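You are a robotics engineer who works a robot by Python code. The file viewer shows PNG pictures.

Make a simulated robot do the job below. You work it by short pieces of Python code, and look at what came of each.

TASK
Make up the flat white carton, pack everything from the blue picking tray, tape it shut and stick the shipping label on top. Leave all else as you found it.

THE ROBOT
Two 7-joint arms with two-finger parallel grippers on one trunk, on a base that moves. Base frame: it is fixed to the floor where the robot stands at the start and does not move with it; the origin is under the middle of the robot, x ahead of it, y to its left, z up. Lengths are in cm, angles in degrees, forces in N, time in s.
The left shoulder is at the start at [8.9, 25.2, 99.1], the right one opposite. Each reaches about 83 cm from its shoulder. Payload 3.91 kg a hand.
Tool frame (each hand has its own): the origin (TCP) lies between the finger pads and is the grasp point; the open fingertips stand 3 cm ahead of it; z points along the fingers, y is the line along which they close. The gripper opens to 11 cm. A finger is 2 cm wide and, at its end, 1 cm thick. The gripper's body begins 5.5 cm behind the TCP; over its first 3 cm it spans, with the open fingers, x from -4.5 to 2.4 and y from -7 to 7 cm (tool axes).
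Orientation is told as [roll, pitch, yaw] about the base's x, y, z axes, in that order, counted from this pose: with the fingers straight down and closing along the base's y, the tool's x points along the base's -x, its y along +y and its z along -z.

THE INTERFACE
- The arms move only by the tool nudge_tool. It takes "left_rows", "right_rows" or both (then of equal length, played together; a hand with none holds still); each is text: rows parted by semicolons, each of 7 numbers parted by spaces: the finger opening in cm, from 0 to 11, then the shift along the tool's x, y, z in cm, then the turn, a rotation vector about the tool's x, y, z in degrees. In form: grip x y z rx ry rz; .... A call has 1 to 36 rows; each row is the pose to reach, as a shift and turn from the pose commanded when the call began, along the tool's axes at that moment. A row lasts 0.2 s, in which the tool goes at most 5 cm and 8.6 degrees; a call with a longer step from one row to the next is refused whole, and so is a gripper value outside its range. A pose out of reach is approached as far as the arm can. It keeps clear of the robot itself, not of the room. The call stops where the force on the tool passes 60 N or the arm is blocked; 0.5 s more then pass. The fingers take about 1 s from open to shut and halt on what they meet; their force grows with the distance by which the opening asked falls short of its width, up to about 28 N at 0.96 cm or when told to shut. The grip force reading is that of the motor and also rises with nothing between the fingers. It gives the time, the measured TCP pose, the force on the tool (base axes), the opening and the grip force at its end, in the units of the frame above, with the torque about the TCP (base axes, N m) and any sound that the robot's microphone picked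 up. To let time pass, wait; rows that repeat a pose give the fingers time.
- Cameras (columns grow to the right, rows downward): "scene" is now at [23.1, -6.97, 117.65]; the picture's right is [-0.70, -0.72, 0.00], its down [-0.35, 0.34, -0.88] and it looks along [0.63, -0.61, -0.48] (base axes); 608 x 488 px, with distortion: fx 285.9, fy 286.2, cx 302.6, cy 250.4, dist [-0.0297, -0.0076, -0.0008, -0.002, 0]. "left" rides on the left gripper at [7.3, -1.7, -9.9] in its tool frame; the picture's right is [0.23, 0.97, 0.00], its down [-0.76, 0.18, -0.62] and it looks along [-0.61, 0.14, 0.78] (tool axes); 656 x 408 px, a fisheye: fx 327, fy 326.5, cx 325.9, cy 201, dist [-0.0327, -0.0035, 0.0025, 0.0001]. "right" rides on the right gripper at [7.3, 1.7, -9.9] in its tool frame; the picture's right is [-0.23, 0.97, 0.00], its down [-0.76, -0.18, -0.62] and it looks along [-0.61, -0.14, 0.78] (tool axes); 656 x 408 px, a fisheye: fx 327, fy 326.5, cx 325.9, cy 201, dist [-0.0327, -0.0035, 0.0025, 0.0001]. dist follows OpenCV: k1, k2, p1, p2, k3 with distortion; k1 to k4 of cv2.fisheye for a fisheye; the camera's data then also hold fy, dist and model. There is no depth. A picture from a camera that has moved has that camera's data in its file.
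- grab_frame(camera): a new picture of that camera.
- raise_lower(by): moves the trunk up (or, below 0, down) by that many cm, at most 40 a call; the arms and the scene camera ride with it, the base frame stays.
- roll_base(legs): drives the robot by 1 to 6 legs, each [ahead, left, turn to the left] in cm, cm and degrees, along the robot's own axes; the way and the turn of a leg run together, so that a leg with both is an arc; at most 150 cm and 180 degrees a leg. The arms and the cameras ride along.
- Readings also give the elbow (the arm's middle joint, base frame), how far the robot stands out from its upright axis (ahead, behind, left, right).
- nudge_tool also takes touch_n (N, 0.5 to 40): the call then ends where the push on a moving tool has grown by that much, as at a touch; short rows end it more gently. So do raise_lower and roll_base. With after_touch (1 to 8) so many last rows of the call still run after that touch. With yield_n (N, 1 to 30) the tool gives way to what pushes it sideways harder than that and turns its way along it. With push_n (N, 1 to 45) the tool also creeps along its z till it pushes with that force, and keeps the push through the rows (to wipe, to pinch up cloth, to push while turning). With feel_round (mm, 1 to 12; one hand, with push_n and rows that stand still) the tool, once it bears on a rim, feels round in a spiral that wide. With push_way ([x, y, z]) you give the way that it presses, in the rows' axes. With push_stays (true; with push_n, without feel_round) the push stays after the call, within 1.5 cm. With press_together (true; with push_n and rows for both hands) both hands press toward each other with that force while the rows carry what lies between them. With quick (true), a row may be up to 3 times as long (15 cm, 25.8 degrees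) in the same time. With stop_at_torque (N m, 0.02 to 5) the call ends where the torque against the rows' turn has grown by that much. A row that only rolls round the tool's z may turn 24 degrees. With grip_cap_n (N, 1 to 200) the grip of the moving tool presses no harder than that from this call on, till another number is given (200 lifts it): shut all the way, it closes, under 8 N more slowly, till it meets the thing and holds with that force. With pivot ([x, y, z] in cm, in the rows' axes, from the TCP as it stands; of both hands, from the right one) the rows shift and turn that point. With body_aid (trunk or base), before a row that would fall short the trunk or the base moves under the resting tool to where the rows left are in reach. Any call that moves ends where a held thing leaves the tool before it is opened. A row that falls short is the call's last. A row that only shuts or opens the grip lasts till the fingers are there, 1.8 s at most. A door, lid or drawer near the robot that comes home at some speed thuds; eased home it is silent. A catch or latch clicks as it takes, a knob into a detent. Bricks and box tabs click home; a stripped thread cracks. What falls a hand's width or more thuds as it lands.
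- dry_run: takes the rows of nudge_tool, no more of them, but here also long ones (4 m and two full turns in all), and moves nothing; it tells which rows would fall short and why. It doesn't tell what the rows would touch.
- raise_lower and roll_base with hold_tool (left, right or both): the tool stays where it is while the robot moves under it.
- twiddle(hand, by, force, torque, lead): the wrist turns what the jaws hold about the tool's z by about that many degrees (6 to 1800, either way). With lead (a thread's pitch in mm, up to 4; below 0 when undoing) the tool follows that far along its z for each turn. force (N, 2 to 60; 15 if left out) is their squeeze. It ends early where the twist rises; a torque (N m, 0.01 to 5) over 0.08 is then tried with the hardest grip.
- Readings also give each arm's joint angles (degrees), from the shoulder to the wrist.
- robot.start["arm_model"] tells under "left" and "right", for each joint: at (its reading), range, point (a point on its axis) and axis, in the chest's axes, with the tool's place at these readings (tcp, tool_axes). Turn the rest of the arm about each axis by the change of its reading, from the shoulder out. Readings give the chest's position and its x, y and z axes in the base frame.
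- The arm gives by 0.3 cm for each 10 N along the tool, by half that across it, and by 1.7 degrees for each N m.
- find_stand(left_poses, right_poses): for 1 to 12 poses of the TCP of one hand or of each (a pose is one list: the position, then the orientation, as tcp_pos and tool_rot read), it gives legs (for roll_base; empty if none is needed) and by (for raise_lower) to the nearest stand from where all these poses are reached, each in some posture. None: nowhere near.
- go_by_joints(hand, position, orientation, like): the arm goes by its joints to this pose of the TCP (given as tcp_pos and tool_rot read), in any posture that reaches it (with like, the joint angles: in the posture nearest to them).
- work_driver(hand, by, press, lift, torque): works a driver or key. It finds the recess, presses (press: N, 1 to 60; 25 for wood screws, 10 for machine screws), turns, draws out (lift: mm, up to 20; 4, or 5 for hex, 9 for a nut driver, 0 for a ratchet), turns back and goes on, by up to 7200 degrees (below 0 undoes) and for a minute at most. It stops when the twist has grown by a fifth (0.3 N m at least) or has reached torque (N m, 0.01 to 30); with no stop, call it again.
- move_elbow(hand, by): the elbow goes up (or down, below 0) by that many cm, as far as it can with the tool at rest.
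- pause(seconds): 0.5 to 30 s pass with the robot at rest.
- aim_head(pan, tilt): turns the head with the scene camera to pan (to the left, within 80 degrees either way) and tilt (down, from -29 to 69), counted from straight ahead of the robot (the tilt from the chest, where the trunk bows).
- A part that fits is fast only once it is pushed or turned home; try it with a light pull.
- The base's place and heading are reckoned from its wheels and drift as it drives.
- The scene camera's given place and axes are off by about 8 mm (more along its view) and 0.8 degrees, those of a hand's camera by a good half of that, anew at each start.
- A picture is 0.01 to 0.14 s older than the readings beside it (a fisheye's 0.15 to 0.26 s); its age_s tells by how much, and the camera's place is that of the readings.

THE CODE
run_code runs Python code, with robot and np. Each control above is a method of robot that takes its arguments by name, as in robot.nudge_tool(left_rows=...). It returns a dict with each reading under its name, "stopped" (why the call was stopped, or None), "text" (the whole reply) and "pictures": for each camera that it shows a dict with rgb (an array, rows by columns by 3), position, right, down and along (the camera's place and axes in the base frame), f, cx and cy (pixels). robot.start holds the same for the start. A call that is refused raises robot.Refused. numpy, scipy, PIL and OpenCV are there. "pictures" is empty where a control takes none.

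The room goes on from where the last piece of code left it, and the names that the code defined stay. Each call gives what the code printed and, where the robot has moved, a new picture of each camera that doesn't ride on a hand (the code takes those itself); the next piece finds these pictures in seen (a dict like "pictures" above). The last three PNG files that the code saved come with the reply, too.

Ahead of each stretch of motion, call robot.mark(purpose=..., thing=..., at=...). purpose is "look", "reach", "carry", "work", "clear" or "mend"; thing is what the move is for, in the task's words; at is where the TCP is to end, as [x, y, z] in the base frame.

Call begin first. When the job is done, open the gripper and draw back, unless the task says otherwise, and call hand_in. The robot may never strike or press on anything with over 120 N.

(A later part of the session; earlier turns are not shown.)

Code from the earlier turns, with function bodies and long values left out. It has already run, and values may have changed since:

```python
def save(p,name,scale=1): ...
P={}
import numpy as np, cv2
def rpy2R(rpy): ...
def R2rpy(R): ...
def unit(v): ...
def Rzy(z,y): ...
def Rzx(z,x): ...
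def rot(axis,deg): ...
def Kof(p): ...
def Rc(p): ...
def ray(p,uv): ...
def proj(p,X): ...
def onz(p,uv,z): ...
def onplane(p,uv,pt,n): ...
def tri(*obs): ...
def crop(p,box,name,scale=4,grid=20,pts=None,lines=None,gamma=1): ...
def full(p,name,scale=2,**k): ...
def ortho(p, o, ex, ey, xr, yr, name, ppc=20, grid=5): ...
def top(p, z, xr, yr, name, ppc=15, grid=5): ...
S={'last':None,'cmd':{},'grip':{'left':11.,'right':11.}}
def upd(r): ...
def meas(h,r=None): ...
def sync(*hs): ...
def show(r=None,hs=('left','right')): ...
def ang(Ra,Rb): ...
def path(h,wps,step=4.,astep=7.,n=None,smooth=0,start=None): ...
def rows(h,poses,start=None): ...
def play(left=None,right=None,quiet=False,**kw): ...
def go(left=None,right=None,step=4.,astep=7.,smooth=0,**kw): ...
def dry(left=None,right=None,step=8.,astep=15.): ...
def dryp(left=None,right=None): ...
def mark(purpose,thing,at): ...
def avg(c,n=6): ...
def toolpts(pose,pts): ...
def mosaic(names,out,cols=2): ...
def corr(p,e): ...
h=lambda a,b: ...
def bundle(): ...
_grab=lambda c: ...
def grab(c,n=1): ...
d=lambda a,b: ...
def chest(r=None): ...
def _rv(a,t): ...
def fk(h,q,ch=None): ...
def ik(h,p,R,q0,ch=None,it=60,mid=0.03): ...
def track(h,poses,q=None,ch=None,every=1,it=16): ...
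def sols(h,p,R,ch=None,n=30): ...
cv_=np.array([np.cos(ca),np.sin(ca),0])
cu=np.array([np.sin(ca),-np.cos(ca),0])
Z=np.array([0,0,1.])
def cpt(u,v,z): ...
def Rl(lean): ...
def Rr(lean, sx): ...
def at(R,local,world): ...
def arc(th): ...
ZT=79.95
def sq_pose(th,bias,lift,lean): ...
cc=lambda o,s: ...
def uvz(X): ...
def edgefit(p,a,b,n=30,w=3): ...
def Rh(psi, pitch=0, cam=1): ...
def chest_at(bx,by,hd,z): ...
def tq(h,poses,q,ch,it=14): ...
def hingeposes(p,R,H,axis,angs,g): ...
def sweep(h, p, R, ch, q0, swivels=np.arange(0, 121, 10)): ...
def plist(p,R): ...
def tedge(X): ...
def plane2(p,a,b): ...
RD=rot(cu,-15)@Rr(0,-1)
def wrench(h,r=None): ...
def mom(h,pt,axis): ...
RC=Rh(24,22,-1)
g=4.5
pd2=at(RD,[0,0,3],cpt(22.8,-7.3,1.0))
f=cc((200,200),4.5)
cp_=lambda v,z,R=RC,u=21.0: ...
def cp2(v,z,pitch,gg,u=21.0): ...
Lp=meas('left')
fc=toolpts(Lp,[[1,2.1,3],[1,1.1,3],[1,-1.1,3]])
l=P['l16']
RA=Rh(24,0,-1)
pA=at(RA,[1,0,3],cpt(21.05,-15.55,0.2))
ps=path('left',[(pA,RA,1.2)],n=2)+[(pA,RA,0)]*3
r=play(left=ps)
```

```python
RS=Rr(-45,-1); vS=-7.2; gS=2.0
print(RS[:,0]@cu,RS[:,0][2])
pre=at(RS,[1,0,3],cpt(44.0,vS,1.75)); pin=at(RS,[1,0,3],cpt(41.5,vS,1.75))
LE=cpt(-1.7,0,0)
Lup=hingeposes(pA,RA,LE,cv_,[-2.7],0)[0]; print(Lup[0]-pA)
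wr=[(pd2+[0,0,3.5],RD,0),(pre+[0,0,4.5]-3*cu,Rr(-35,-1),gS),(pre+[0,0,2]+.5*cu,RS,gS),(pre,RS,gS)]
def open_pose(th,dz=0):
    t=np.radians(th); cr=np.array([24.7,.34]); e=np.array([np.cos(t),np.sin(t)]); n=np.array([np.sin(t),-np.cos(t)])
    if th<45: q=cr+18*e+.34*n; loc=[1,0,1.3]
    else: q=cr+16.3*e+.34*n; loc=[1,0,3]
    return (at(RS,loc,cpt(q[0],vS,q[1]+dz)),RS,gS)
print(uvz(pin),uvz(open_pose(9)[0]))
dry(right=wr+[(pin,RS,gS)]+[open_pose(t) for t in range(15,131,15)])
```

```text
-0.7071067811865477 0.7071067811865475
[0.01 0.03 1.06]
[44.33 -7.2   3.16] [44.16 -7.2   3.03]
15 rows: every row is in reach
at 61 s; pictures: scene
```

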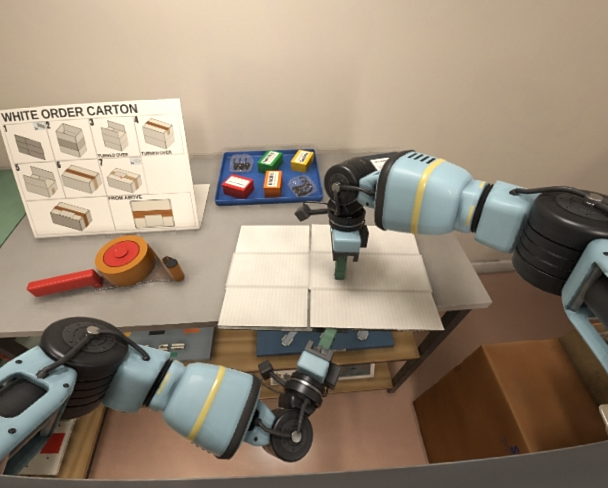

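```python
mark('reach','flat white carton',pin)
PRr=path('right',wr,step=3,smooth=1)
PLl=[(pA,RA,0)]*(len(PRr)-3)+path('left',[Lup],n=3)
r=play(left=PLl,right=PRr)
P['s18']=grab('scene',2); P['r18']=grab('right',2); P['l18']=grab('left',2)
full(P['r18'],'a.png',2); full(P['l18'],'b.png',2,gamma=.7)
```

```text
t 64.3 stopped: None
  left [38.79, -17.79, 81.14] [90.8, -2.3, -132.8] F [0.4, -0.3, 0.0] T [0.21, -0.08, -0.01] w 0.29 g 27.9 
     q [77.9, 7.6, -122.0, 95.0, -48.8, -81.3, 29.3] elb [37.29, 18.59, 96.38]
  right [41.68, -46.47, 83.18] [0.1, 45.1, -108.6] F [0.2, -0.1, -0.8] T [-0.03, 0.01, -0.01] w 2.02 g 0.0 
     q [80.6, 60.1, -76.8, 74.5, -53.0, 63.1, -91.0] elb [8.59, -55.92, 107.19]
  > left joints allow a turn about the tool's z of: [220.0, -160.0]
  > right joints allow a turn about the tool's z of: [290.0, -80.0]
at 64 s; pictures: scene, a.png, b.png
```

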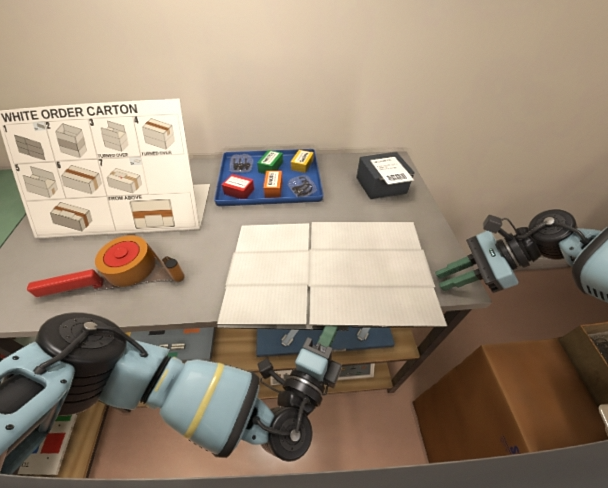

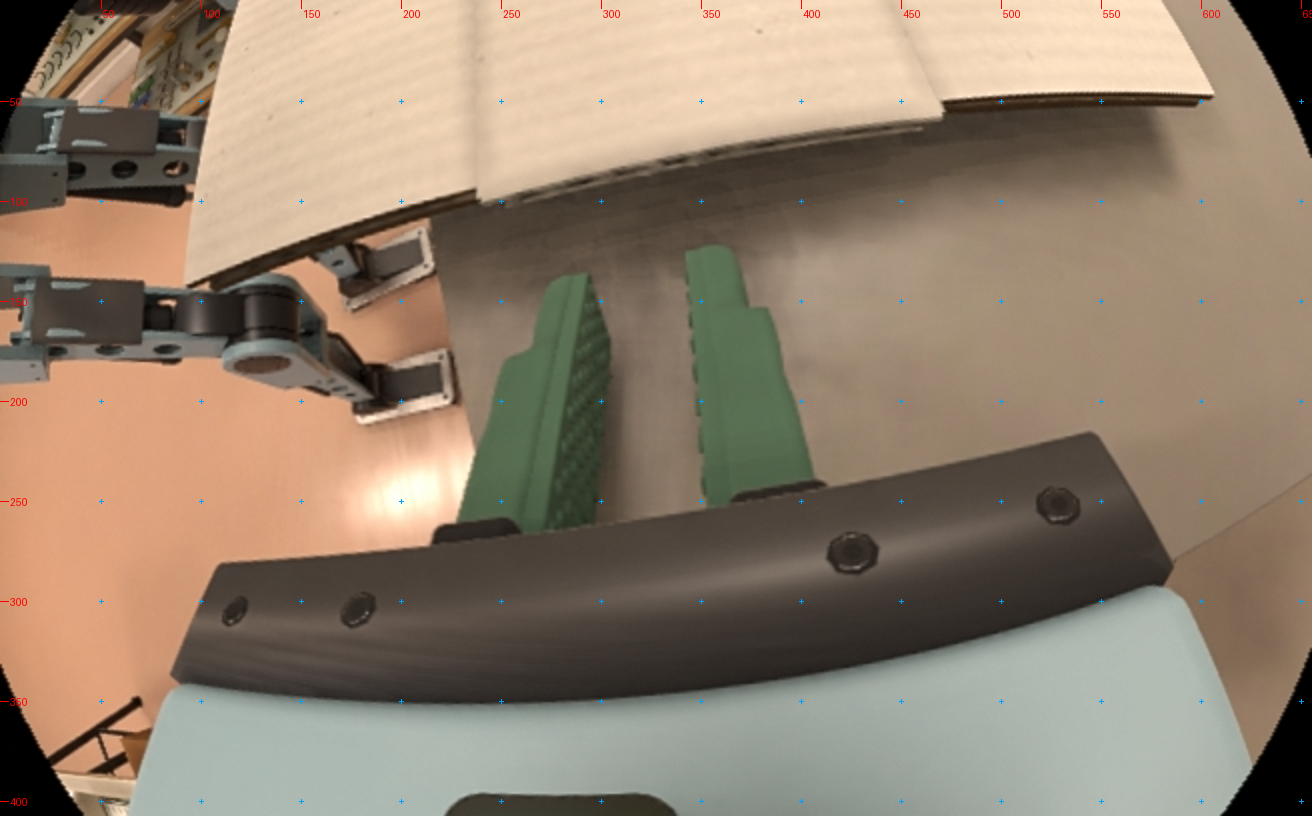

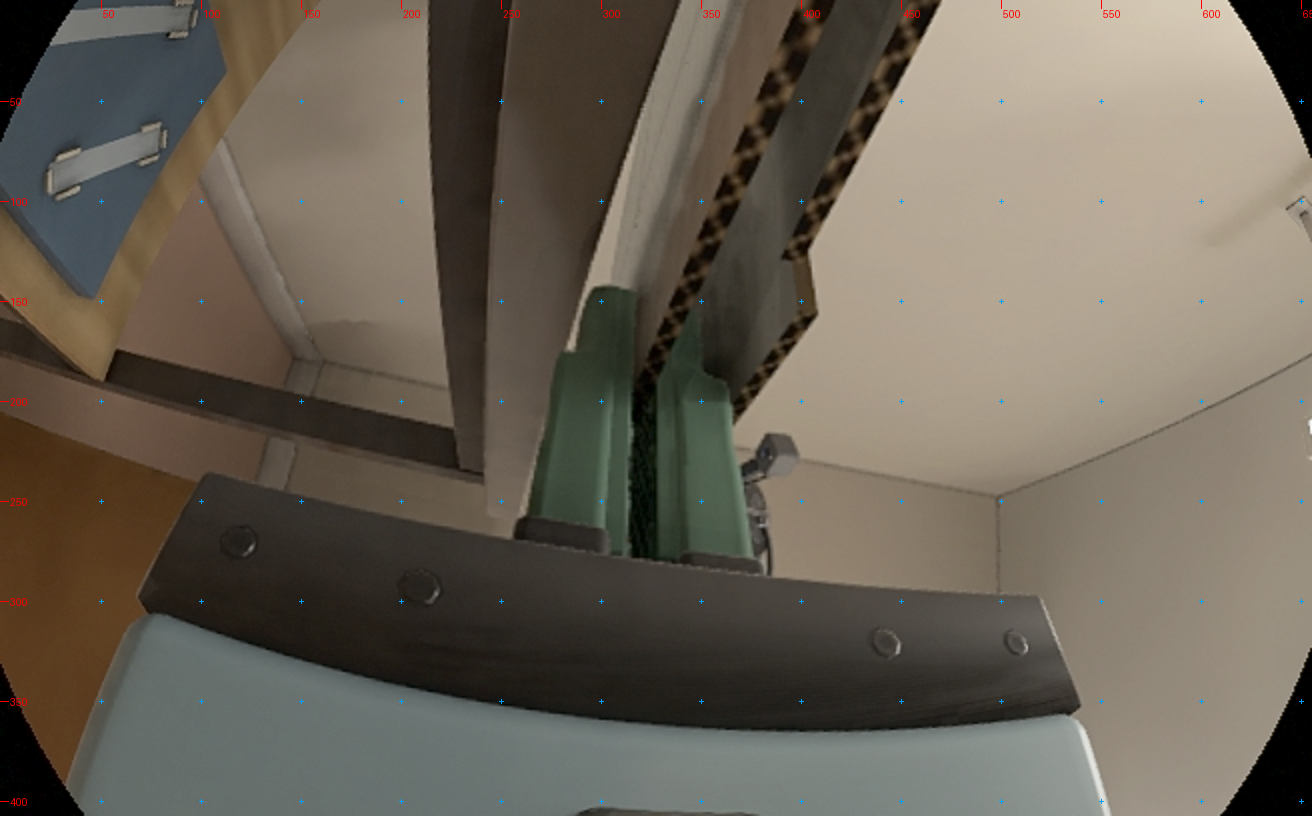

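```python
PRr=path('right',[(pin,RS,gS)],n=3)+[open_pose(t) for t in (11,14,18,23,29,35,41,47,53,60)]
PLl=[Lup]*3+path('left',[(pA,RA,0)],n=3)
mark('work','flat white carton',PRr[-1][0])
r=play(left=PLl,right=PRr+PRr[-1:]*2)
P['s19']=grab('scene',2); P['r19']=grab('right',2); P['l19']=grab('left',2)
full(P['r19'],'a.png',1.5); full(P['l19'],'b.png',1.5,gamma=.7); crop(P['s19'],(190,150,470,400),'c.png',4)
```

```text
t 67.3 stopped: None
  left [38.83, -17.93, 80.21] [90.1, 0.0, -132.3] F [0.4, 1.4, 1.9] T [0.06, -0.01, 0.28] w 0.29 g 28.3 
     q [77.2, 7.0, -122.3, 93.3, -48.4, -81.2, 27.6] elb [36.4, 18.24, 96.03]
  right [45.05, -36.15, 95.6] [0.2, 45.0, -108.6] F [-0.2, -2.2, -0.5] T [-0.01, 0.01, -0.03] w 2.02 g 0.1 
     q [94.5, 59.0, -77.3, 94.1, -61.2, 61.3, -62.4] elb [10.86, -56.58, 111.15]
  > left_mean force: [0.94, 2.24, 2.76]
  > right_mean force: [-0.8, -1.07, -0.87]
  > left joints allow a turn about the tool's z of: [220.0, -160.0]
  > right joints allow a turn about the tool's z of: [260.0, -110.0]
at 67 s; pictures: scene, a.png, b.png, c.png
```

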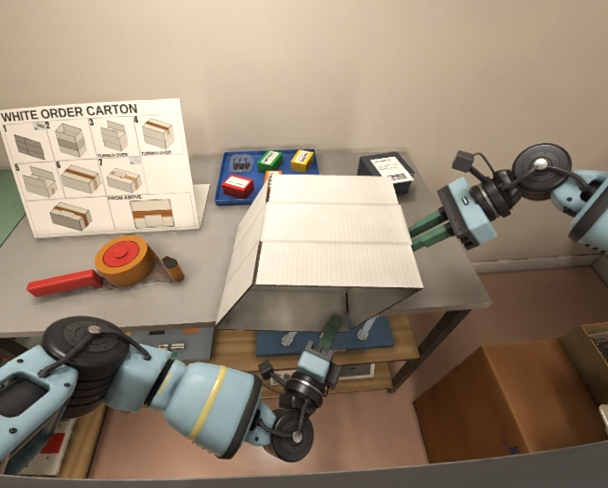

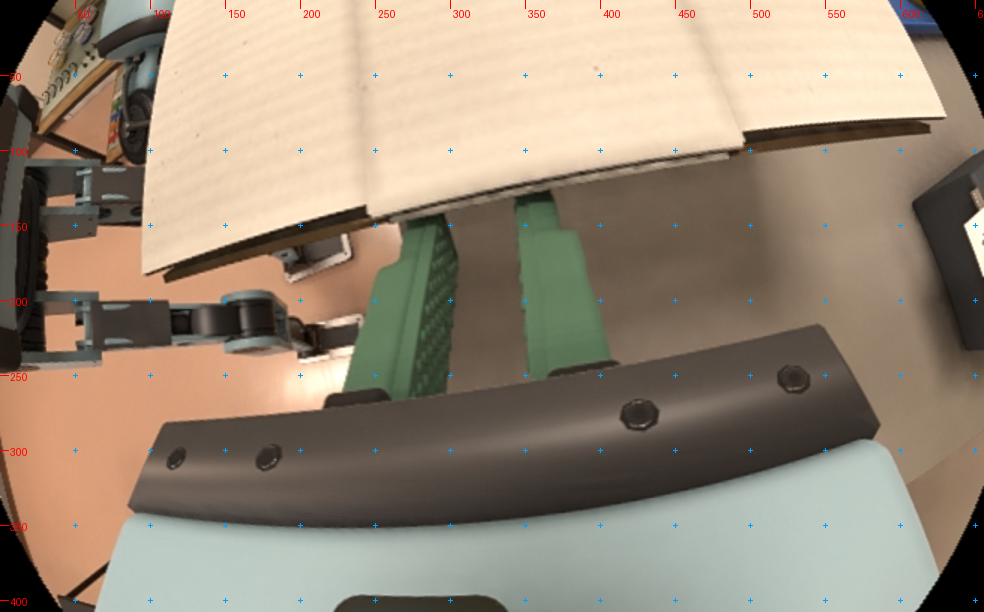

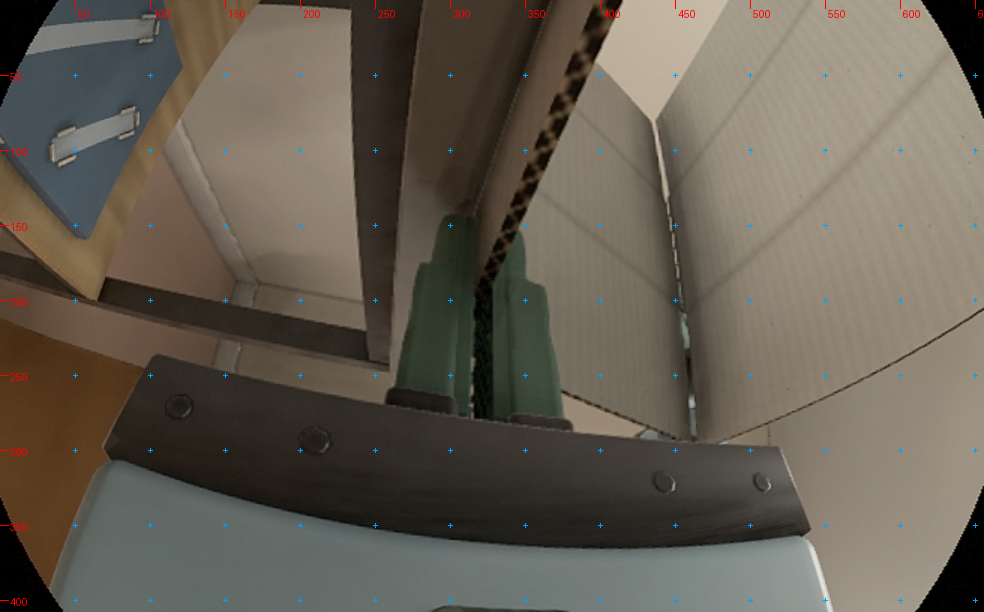

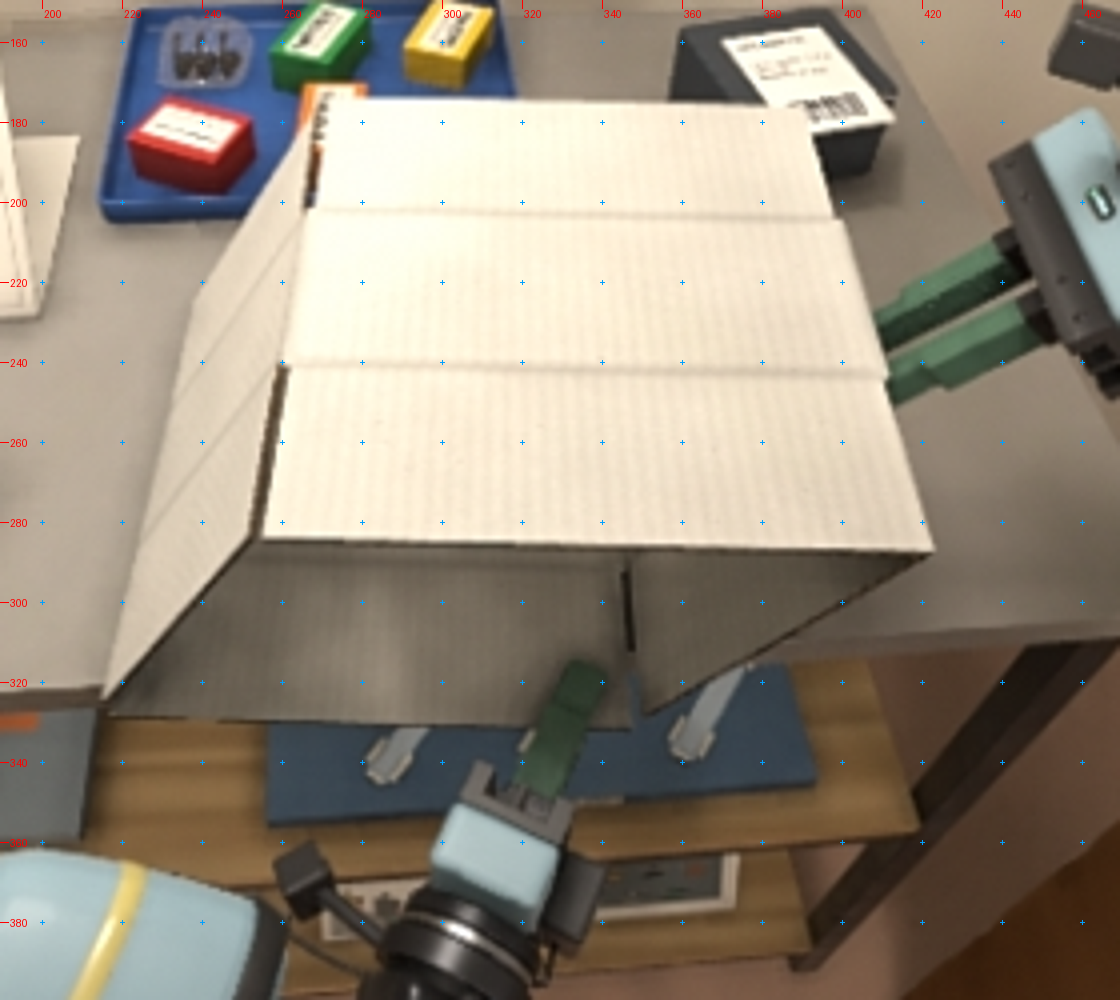

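```python
PRr=[open_pose(t) for t in (68,77,86,95,103,110,115,115)]
mark('work','flat white carton',PRr[-1][0])
r=play(right=PRr); show(r,('left',))
P['s20']=grab('scene',2)
PRr=[open_pose(t) for t in (110,102,94,86,80)]
r=play(right=PRr); show(r,('left',))
P['s21']=grab('scene',2); P['r21']=grab('right',2)
crop(P['s20'],(150,150,470,400),'a.png',3); crop(P['s21'],(150,150,470,400),'b.png',4); full(P['r21'],'c.png',1.5)
```

```text
!! off right [ 0.39 -0.2   0.08] 0.2971681830042637
t 69.2 stopped: None
  right [50.02, -21.99, 96.7] [0.2, 45.1, -108.7] F [0.2, -1.1, 0.0] T [0.0, -0.04, 0.01] w 2.01 g 0.1 
     q [99.4, 41.7, -81.7, 94.9, -72.0, 53.3, -42.6] elb [19.53, -51.31, 110.77]
  > right joints allow a turn about the tool's z of: [270.0, -130.0]
t 69.2 stopped: None
  left [38.82, -17.96, 80.21] [90.1, 0.1, -132.3] F [-0.2, 1.9, 1.8] T [0.05, -0.04, 0.23] w 0.29 g 28.1 
     q [77.3, 7.0, -122.2, 93.4, -48.3, -81.3, 27.5] elb [36.96, 18.17, 95.85]
  > right joints allow a turn about the tool's z of: [270.0, -130.0]
t 70.7 stopped: None
  right [46.65, -30.99, 97.69] [0.2, 45.1, -108.7] F [0.6, -0.8, 0.6] T [-0.02, -0.01, 0.04] w 2.02 g 0.0 
     q [98.4, 54.1, -78.7, 96.8, -64.4, 59.0, -53.3] elb [13.75, -55.46, 111.76]
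  > right joints allow a turn about the tool's z of: [260.0, -120.0]
t 70.7 stopped: None
  left [38.81, -17.95, 80.21] [90.1, -0.1, -132.4] F [-0.8, 0.5, 2.6] T [0.04, 0.0, 0.19] w 0.29 g 28.1 
     q [77.4, 7.0, -122.2, 93.6, -48.3, -81.2, 27.4] elb [37.13, 18.12, 96.0]
  > right joints allow a turn about the tool's z of: [260.0, -120.0]
at 71 s; pictures: scene, a.png, b.png, c.png
```

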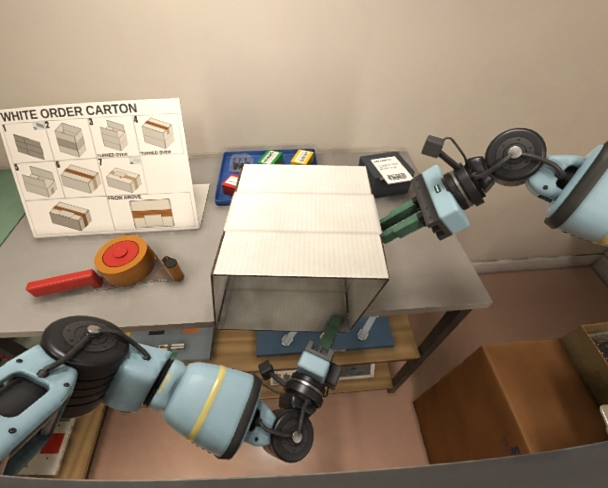

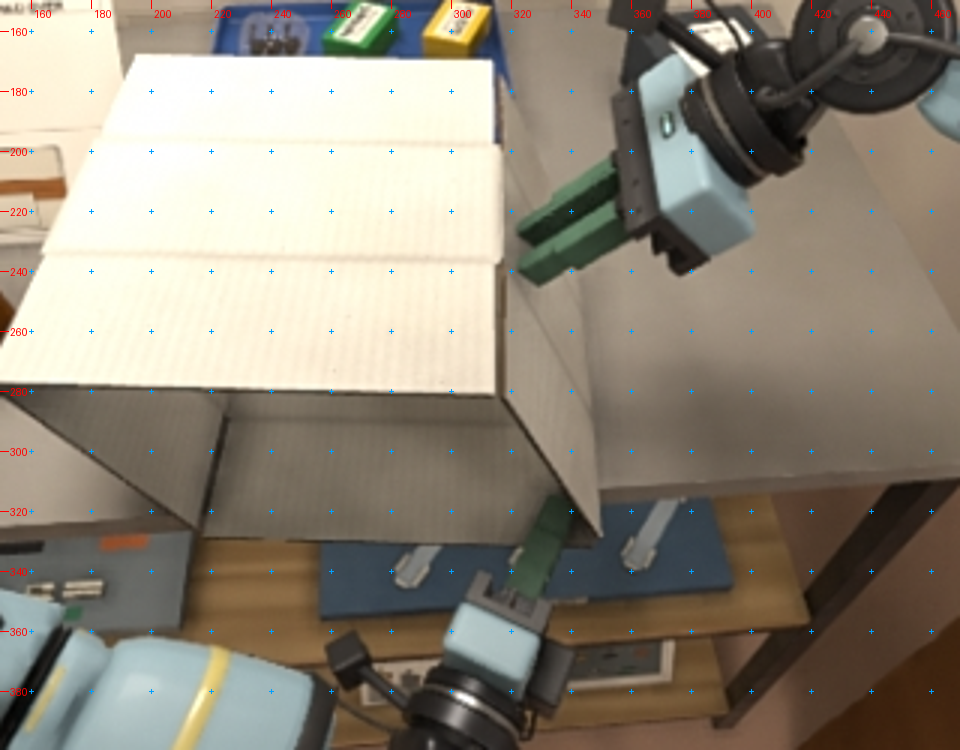

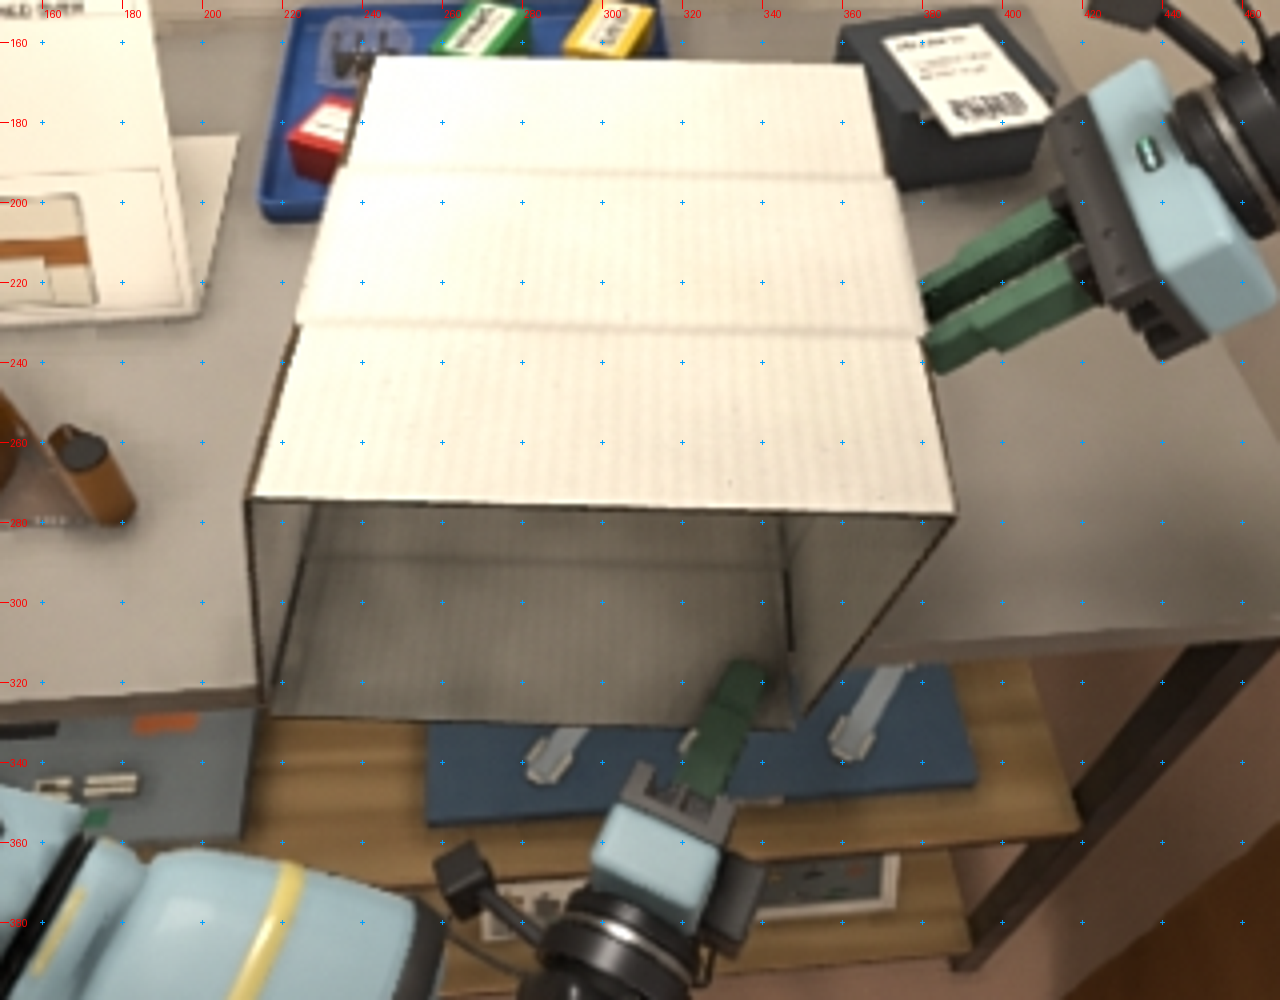

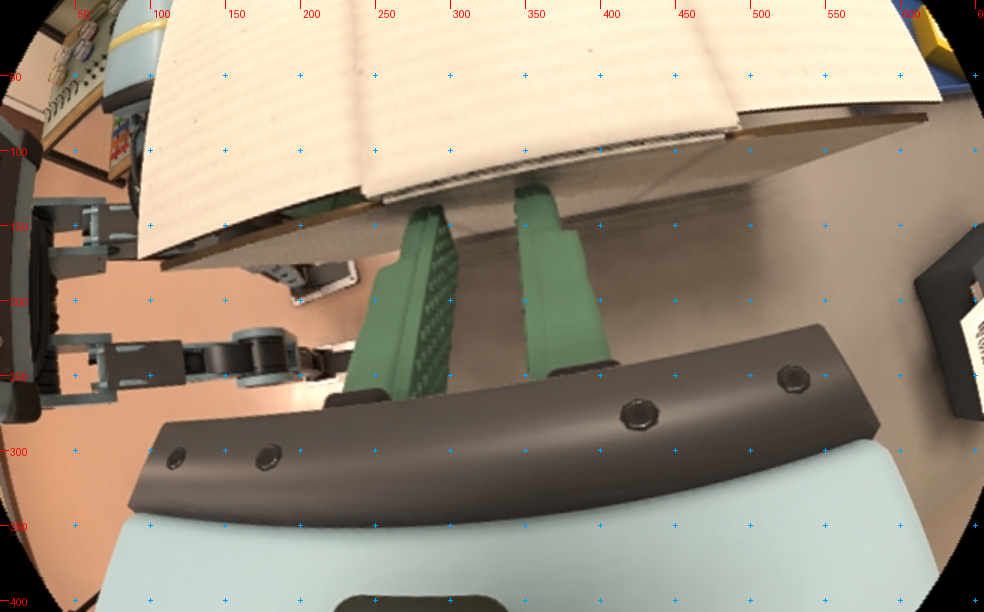

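```python
def meanF(n=24,hs=('left','right')):
    rs=[robot.grab_frame(camera='scene') for _ in range(n)]
    out={}
    for h_ in hs:
        F=np.mean([r[h_+'_force'] for r in rs],0); T=np.mean([r[h_+'_wrist_torque'] for r in rs],0); out[h_]=(F,T)
        print(h_,'F',F,'(u,v,z)',np.array([F@cu,F@cv_,F[2]]),'T',T.round(3),'sd',np.std([r[h_+'_force'] for r in rs],0))
    print('clock',rs[-1]['clock']); return out
r=robot.grab_frame(camera='scene'); print(list(r.keys()))
try: meanF()
except Exception as e: print(e)
f=cc((150,150),4)
for nme,px,v in (('C near L',f(252,497),-18.9),('C near R',f(954,514),-18.9),('A near L',f(272,715),-18.9),('A near R',f(791,728),-18.9)): print(nme,uvz(onplane(P['s21'],px,cpt(0,v,0),cv_)))
```

```text
['stopped', 'text', 'taken', 'pictures']
'left_force'
C near L [  2.13 -18.9   18.49]
C near R [ 27.58 -18.9   18.64]
A near L [ -1.23 -18.9    0.28]
A near R [ 23.94 -18.9    0.63]
at 71 s; pictures: none, as the robot has not moved
```

```python
r=upd(robot.pause(seconds=1.5)); show(r)
for h_ in ('left','right'):
    F,T=wrench(h_); print(h_,F@cu,F@cv_,F[2],T)
```

```text
t 72.2 stopped: None
  left [38.82, -17.95, 80.21] [90.1, 0.0, -132.4] F [-0.1, 0.3, 2.2] T [0.06, -0.04, 0.19] w 0.29 g 27.7 
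     q [77.4, 7.0, -122.2, 93.6, -48.3, -81.2, 27.4] elb [37.13, 18.12, 96.0]
  right [46.67, -30.97, 97.71] [0.2, 45.0, -108.5] F [-0.7, 0.2, 0.6] T [0.02, 0.02, 0.02] w 2.02 g 0.1 
     q [98.4, 54.0, -78.7, 96.8, -64.5, 59.0, -53.3] elb [14.08, -55.44, 111.59]
  > left_mean force: [-0.27, 1.08, 2.58]
  > right_mean force: [-0.24, -0.54, -0.07]
left -0.9374708692998737 -0.6003735247445038 2.58 [ 0.06 -0.04  0.19]
right 0.5883451756367131 -0.055226391381342756 -0.07 [0.02 0.02 0.02]
at 72 s; pictures: scene
```

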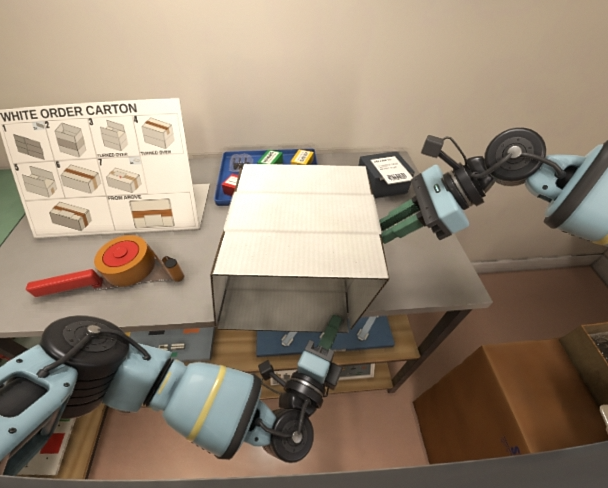

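```python
print('card top right',uvz(tri((P['s2'],h(838,326)),(P['s3'],h(352,122)),(P['s4'],h(358,196)))[0]))
PRr=[open_pose(t) for t in (90,101,112,122,131,138,143,143,143)]
mark('work','flat white carton',PRr[-1][0])
r=play(right=PRr)
P['s22']=grab('scene',2)
PRr=[open_pose(t) for t in (138,129,119,109,100,92,86,82)]
r=play(right=PRr+PRr[-1:]*2)
P['s23']=grab('scene',2); P['r23']=grab('right',2)
crop(P['s22'],(100,150,420,400),'a.png',3); crop(P['s23'],(150,150,470,400),'b.png',4); full(P['r23'],'c.png',1.5)
```

```text
card top right [-13.2   22.44  26.75]
!! off right [ 0.03 -1.    1.45] 0.5385162450212407
t 74.1 stopped: None
  right [51.65, -16.88, 93.24] [0.2, 45.5, -108.6] F [-10.6, -20.9, 29.4] T [0.09, 0.33, 0.33] w 2.07 g 0.6 
     q [96.9, 33.1, -84.0, 89.7, -76.1, 48.8, -40.5] elb [23.01, -48.18, 109.04]
  > left_mean force: [7.63, 8.51, 4.89]
  > right_mean force: [-10.08, -21.21, 28.69]
  > right joints allow a turn about the tool's z of: [280.0, -130.0]
t 76.2 stopped: None
  right [46.94, -30.43, 97.87] [0.3, 45.0, -108.6] F [0.2, -0.7, -0.1] T [-0.02, -0.01, 0.04] w 2.02 g 0.0 
     q [97.4, 53.2, -77.8, 96.8, -65.5, 59.0, -52.4] elb [13.99, -55.26, 111.68]
  > left_mean force: [-0.14, 0.31, 1.23]
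  > right_mean force: [-0.51, -0.49, 0.1]
  > right joints allow a turn about the tool's z of: [260.0, -120.0]
at 76 s; pictures: scene, a.png, b.png, c.png
```

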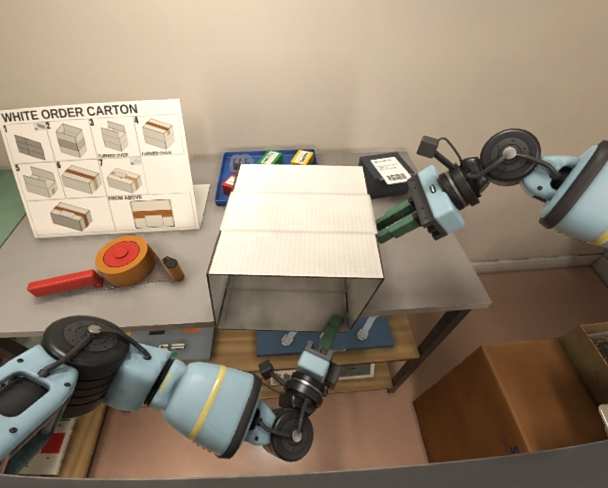

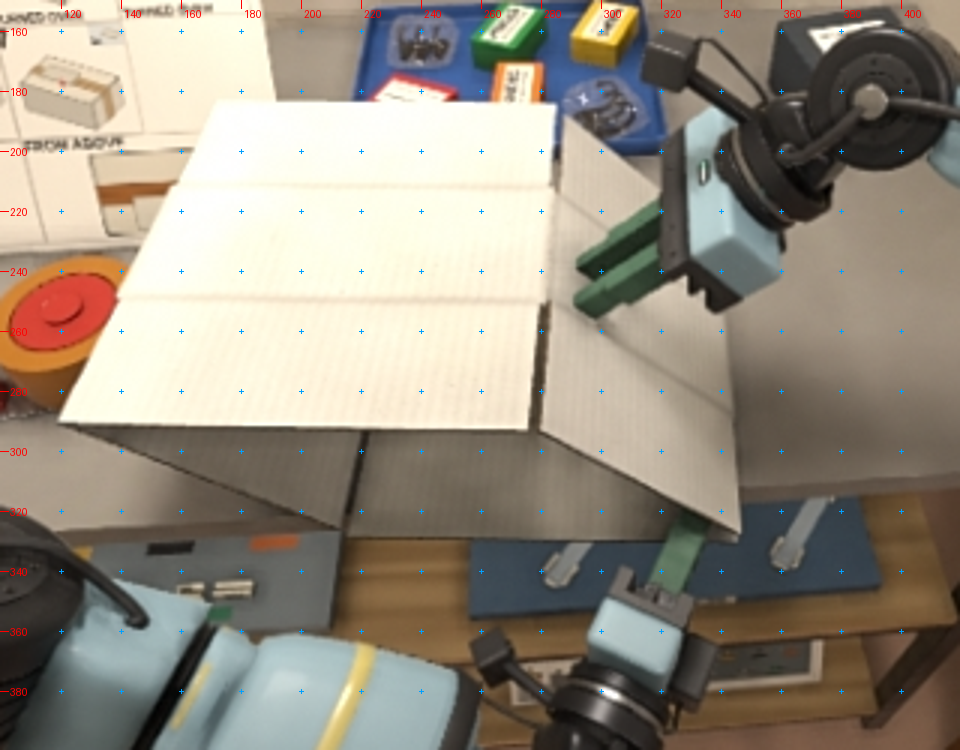

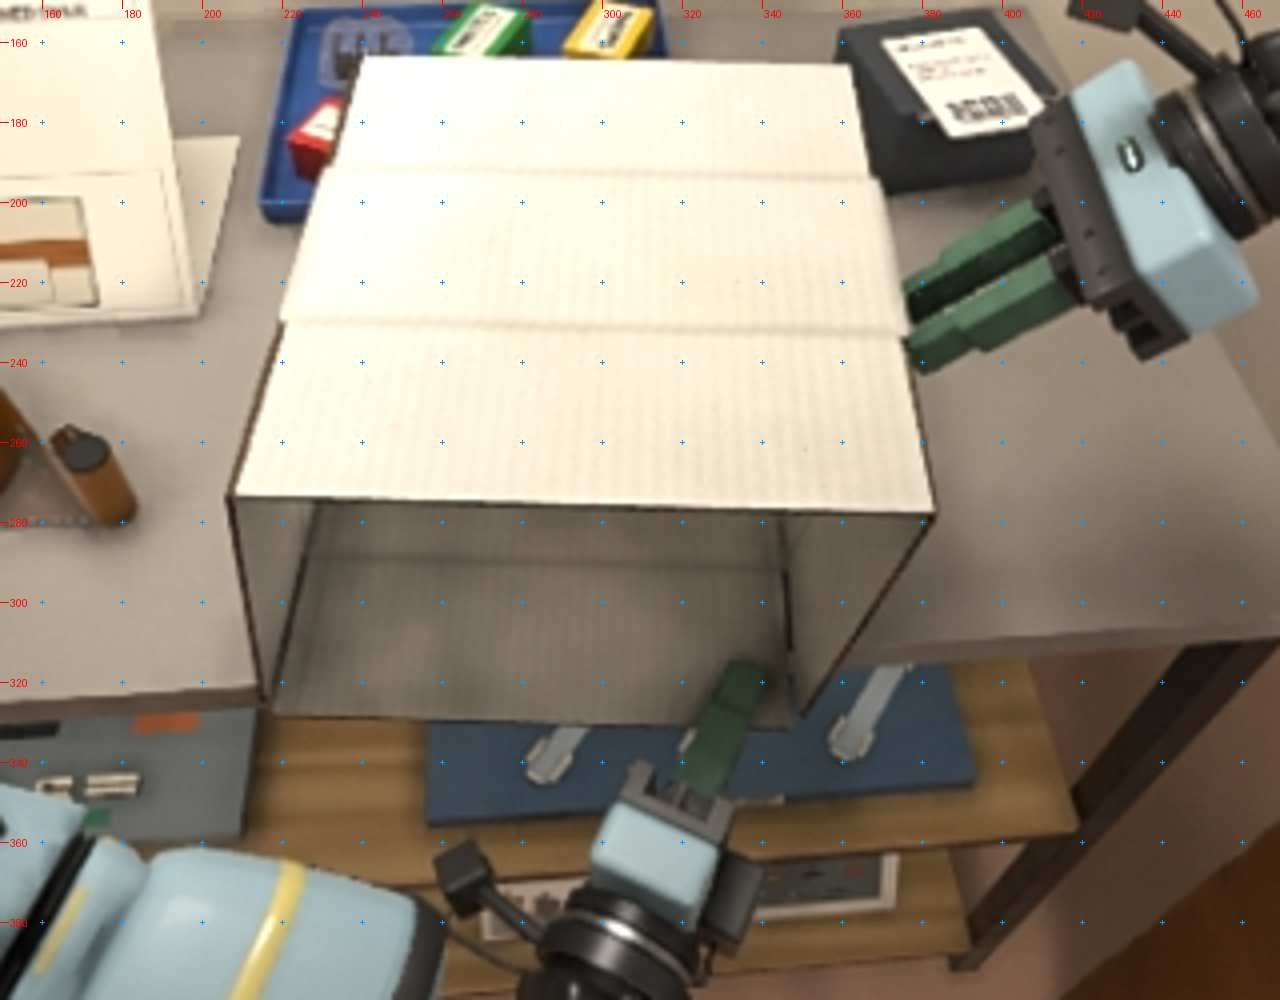

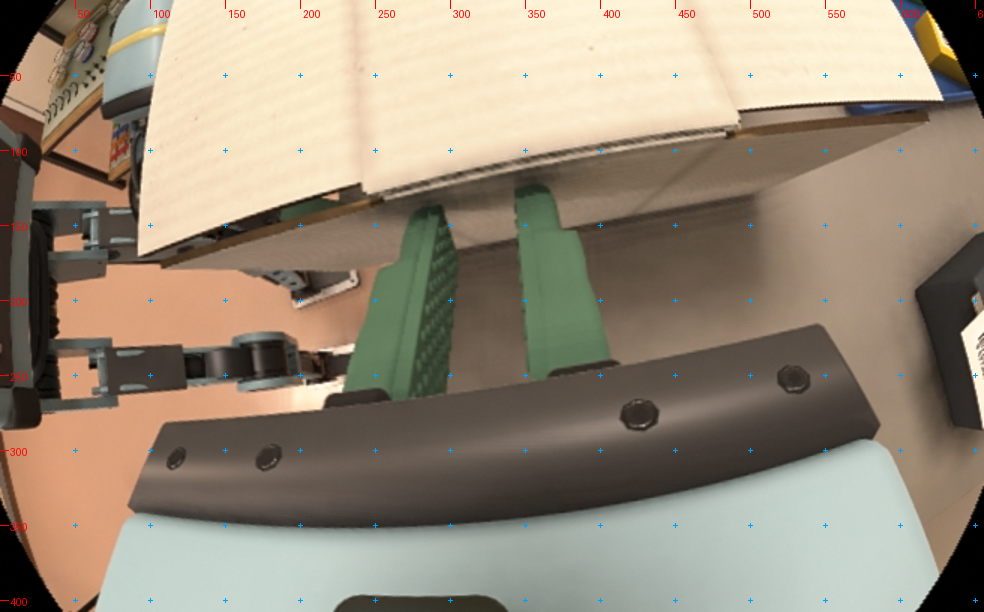

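```python
GUN0=(np.array([60.74,9.92,82.75]),np.eye(3))   # roller centre, columns b,a,c
def grasp_local(tau=45,a0=23.0,b0=4.1,c0=0.0):
    t=np.radians(tau); z=-np.array([0,np.sin(t),np.cos(t)]); x=np.array([0,-np.cos(t),np.sin(t)]); return np.array([b0,a0,c0]),Rzx(z,x)
def gun_pose(roller,alpha,U=None,V=None):
    U=cu if U is None else U; V=cv_ if V is None else V
    a=-np.cos(np.radians(alpha))*U+np.sin(np.radians(alpha))*Z; c=-V; return np.array(roller,float),np.column_stack([np.cross(a,c),a,c])
def hand_of(gp,gl): return gp[0]+gp[1]@gl[0], gp[1]@gl[1]
def tape_keys(uc,vc,ztop,a0=110):
    uR=uc+13.4+1.2; uL_=uc-13.4-1.2
    return [(cpt(uR,vc,ztop-4.5),a0),(cpt(uR,vc,ztop),a0-5),(cpt(uR-1.2,vc,ztop+1.2),90),(cpt(uc,vc,ztop+1.2),65),(cpt(uL_+1.2,vc,ztop+1.2),45),(cpt(uL_,vc,ztop),25),(cpt(uL_,vc,ztop-4.5),10),(cpt(uL_-2,vc,ztop-4.5),55)]
gl=grasp_local()
for ztop in (19.3,10.4):
    print('ztop',ztop)
    for rp,al in [tape_keys(17.5,-1.5,ztop)[i] for i in (0,3,6)]:
        p,R=hand_of(gun_pose(rp,al),gl); print(al,p,R[:,2]); sols('left',p,R,n=14)
p,R=hand_of(GUN0,gl); print('pick',p); sols('left',p,R,n=14)
```

```text
ztop 19.3
110 [ 47.73 -45.28 114.96] [ 0.75  0.   -0.66]
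65 [ 58.04 -14.65 123.03] [ 0.57 -0.51 -0.64]
[ 136.   21.  -89.   92. -105.   64.  -95.] elb [ 42.  25. 130.] margin 34.0
[109.  12. -51.  92.  50. -90.  70.] elb [ 45.  19. 116.] margin 25.0
10 [ 67.78  14.29 102.78] [ 0.45 -0.89 -0.12]
[  51.   33.   -1.   89.  -85.   58. -150.] elb [31. 37. 94.] margin 22.0
[ 113.   64. -111.   89.   28.   27.  140.] elb [ 35.  47. 116.] margin 32.0
[ 55.  48. -22.  89. 115. -41.  24.] elb [31. 43. 99.] margin 49.0
[ 126.   -9.  130.   89.  -41. -107.  -49.] elb [ 42.  12. 123.] margin 8.0
[ 121.   62. -122.   89. -142.  -30.  -48.] elb [ 36.  46. 118.] margin 22.0
ztop 10.4
110 [ 47.73 -45.28 106.06] [ 0.75  0.   -0.66]
65 [ 58.04 -14.65 114.13] [ 0.57 -0.51 -0.64]
[ 123.   23.  -86.   98. -120.   64.  -90.] elb [ 44.  26. 123.] margin 44.0
[ 94.  12. -49.  98.  39. -89.  69.] elb [ 43.  20. 108.] margin 26.0
10 [67.78 14.29 93.88] [ 0.45 -0.89 -0.12]
[  46.   25.    3.   80.  -85.   60. -165.] elb [29. 34. 91.] margin 7.0
[  98.   59. -104.   80.   32.   33.  128.] elb [ 36.  45. 111.] margin 43.0
[ 47.  36. -11.  80. 110. -49.  12.] elb [29. 38. 93.] margin 54.0
[ 109.  -11.  123.   80.  -25. -110.  -47.] elb [ 42.  11. 113.] margin 5.0
[ 106.   58. -117.   80. -136.  -36.  -59.] elb [ 37.  44. 113.] margin 28.0
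pick [64.84 32.92 82.75]
[ 69.  49. -36.  42. -76.  86. -99.] elb [ 35.  42. 103.] margin 29.0
[  88.   55.  -89.   42.  -38.   74. -107.] elb [ 37.  43. 108.] margin 40.0
[ 70.  50. -41.  42. 108. -84.  81.] elb [ 35.  42. 103.] margin 31.0
[  64.   34.    9.   42.   62. -102.   79.] elb [36. 37. 98.] margin 13.0
[  97.   16.  109.   42.  -59. -103.   41.] elb [ 43.  27. 107.] margin 12.0
at 76 s; pictures: none, as the robot has not moved
```

```python
PRr=[open_pose(t) for t in (75,67,59,52,46)]
PRr+=[(PRr[-1][0]+2.5*cu,RS,gS)]
mark('clear','flat white carton',PRr[-1][0])
r=play(right=PRr)
P['s24']=grab('scene',2); P['r24']=grab('right',2)
crop(P['s24'],(150,150,470,400),'b.png',4); full(P['r24'],'c.png',1.5)
```

```text
t 77.9 stopped: None
  right [43.29, -41.51, 93.16] [0.3, 45.0, -108.6] F [-0.9, -0.1, 0.8] T [0.01, -0.02, 0.01] w 2.02 g 0.1 
     q [90.7, 62.8, -76.5, 88.9, -57.2, 63.8, -72.8] elb [8.63, -57.06, 110.91]
  > right joints allow a turn about the tool's z of: [270.0, -100.0]
at 78 s; pictures: scene, b.png, c.png
```

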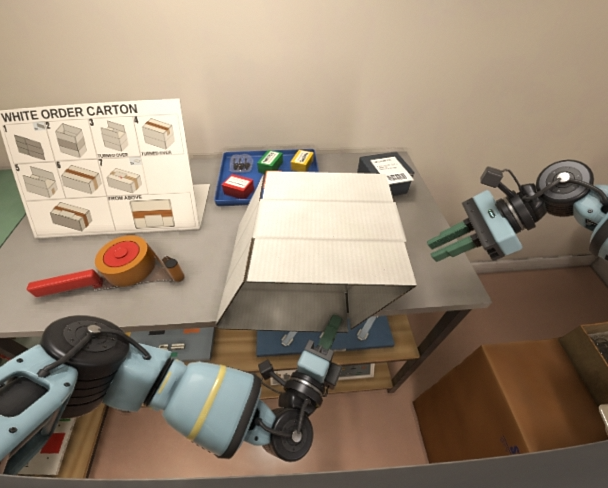

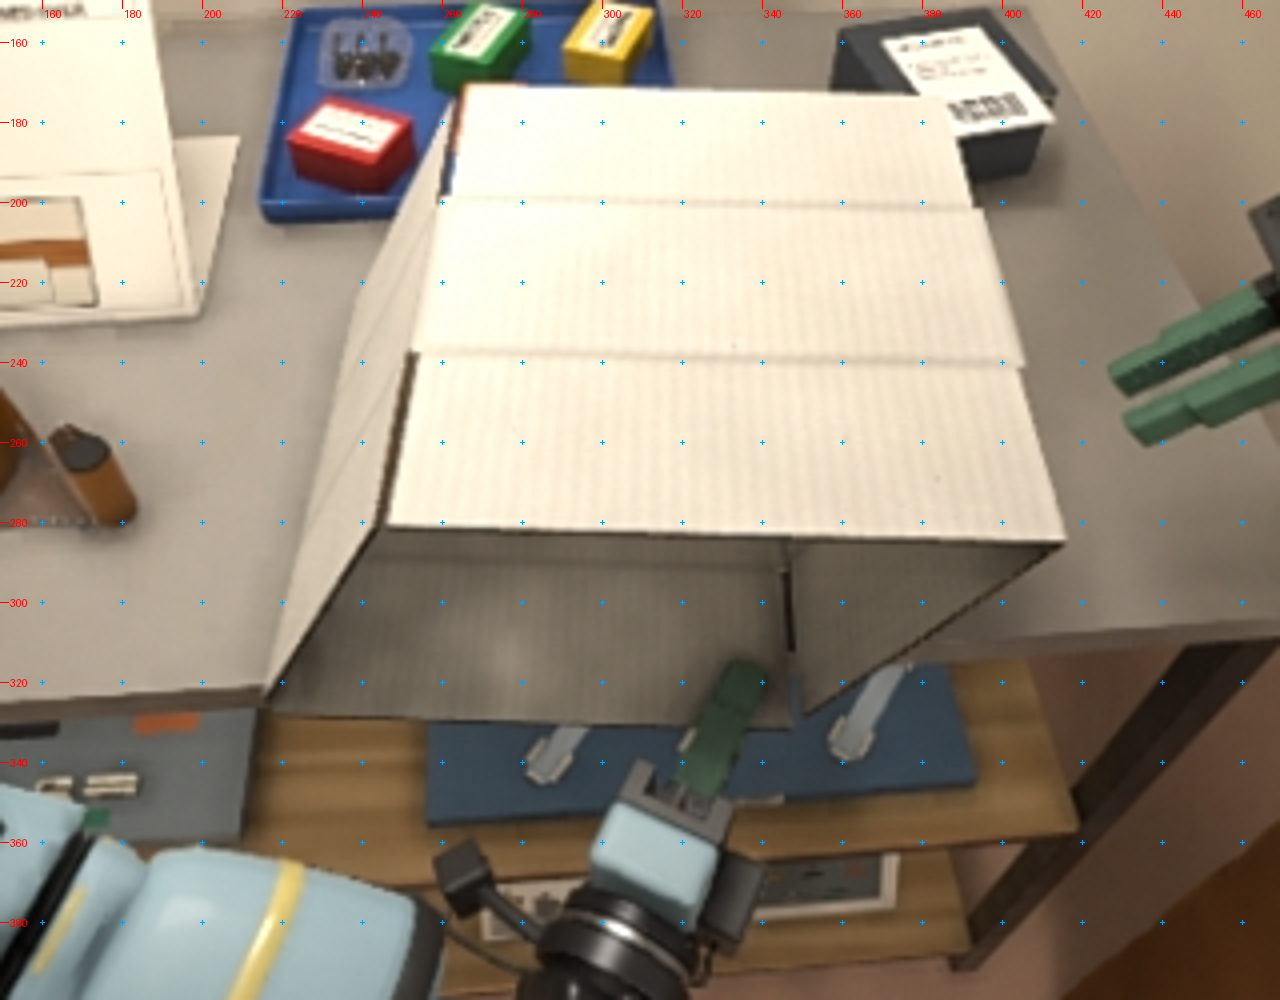

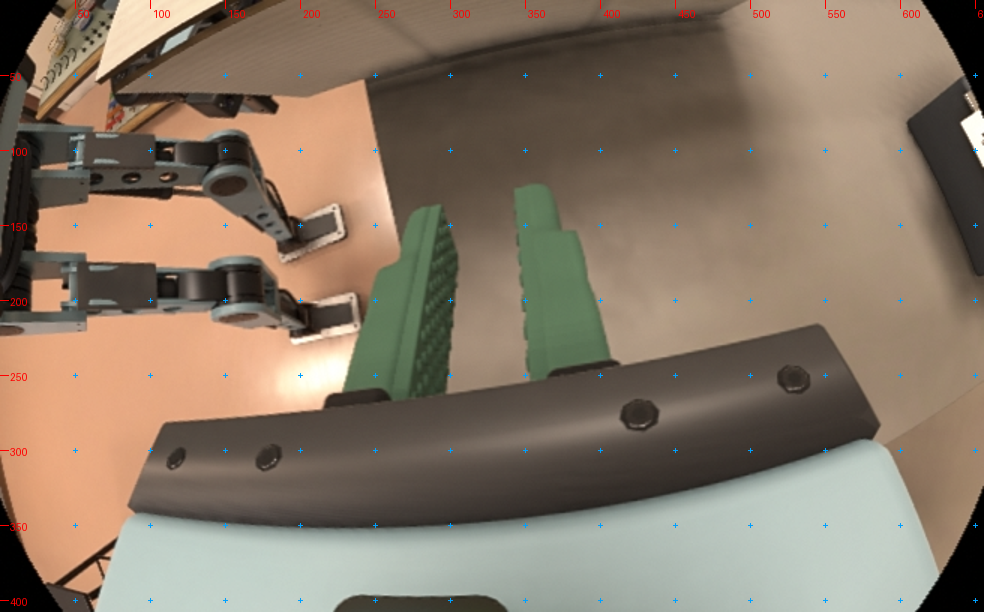

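```python
print(uvz(pA))
E0=cpt(11.5,9.3,0.17)
def standpose(t,lift):
    s=t/90; E=cpt(11.5,9.3+(-10.1-9.3)*(s**1.2),0.17*(1-s)+lift); R=rot(cu,-t); return (E+R@(pA-E0),R@RA,0)
ps=[standpose(t,min(2.0,t*.15)) for t in np.linspace(0,90,16)[1:]]
track('left',ps,every=2); dryp(left=ps)
```

```text
[ 20.74 -18.7    0.2 ]
0 [ 38.2 -17.7  84. ] [  73.   13. -110.  104.  -45.  -75.   15.] elb [36. 22. 95.] wr [24. -5. 86.] 
2 [ 37.4 -17.5  90.8] [ 69.  16. -93. 120. -25. -75.  -5.] elb [36. 24. 94.] wr [24. -5. 96.] 
4 [ 37.4 -17.5  96.1] [ 71.  13. -80. 127.  -4. -84. -15.] elb [37. 22. 95.] wr [ 26.  -5. 105.] 
6 [ 38.3 -17.7 100.8] [ 79.  10. -71. 126.  19. -92. -14.] elb [39. 19. 99.] wr [ 29.  -6. 112.] 
8 [ 39.8 -18.3 104.7] [ 93.  10. -69. 120.  44. -91.  -8.] elb [ 43.  19. 106.] wr [ 33.  -8. 119.] 
10 [ 41.9 -19.  107.6] [105.  12. -70. 109.  65. -84.  -7.] elb [ 44.  19. 113.] wr [ 38.  -9. 123.] 
12 [ 44.4 -19.8 109.4] [112.  10. -72.  94.  83. -82. -14.] elb [ 44.  18. 117.] wr [ 43. -11. 126.] 
14 [ 47.  -20.7 109.9] [115.   6. -74.  77.  97. -84. -23.] elb [ 44.  16. 119.] wr [ 49. -13. 127.] 
15 of 15 rows: every row is in reach
at 78 s; pictures: scene
```

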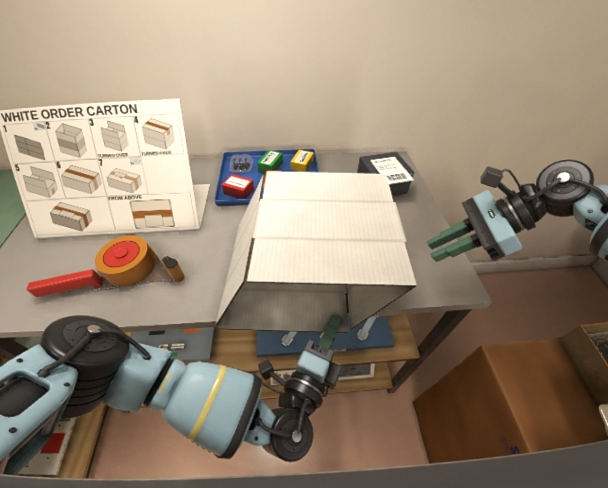

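```python
ps=[standpose(t,min(2.0,t*.15)) for t in 90*(.5-.5*np.cos(np.pi*np.linspace(0,1,21)[1:]))]
mark('carry','flat white carton',standpose(90,0)[0])
r=play(left=ps)
P['s25']=grab('scene',2); P['r25']=grab('right',2); P['l25']=grab('left',2)
full(P['r25'],'a.png',1.5); full(P['l25'],'b.png',1.5)
```

```text
t 82.2 stopped: None
  left [46.93, -20.64, 109.76] [-0.3, -24.3, -108.6] F [-1.0, -0.6, -2.0] T [-0.04, 0.12, 0.0] w 0.29 g 27.9 
     q [108.0, 3.9, -63.7, 77.7, 88.4, -91.7, -22.3] elb [43.77, 14.79, 115.21]
  > left joints allow a turn about the tool's z of: [150.0, -190.0]
at 82 s; pictures: scene, a.png, b.png
```

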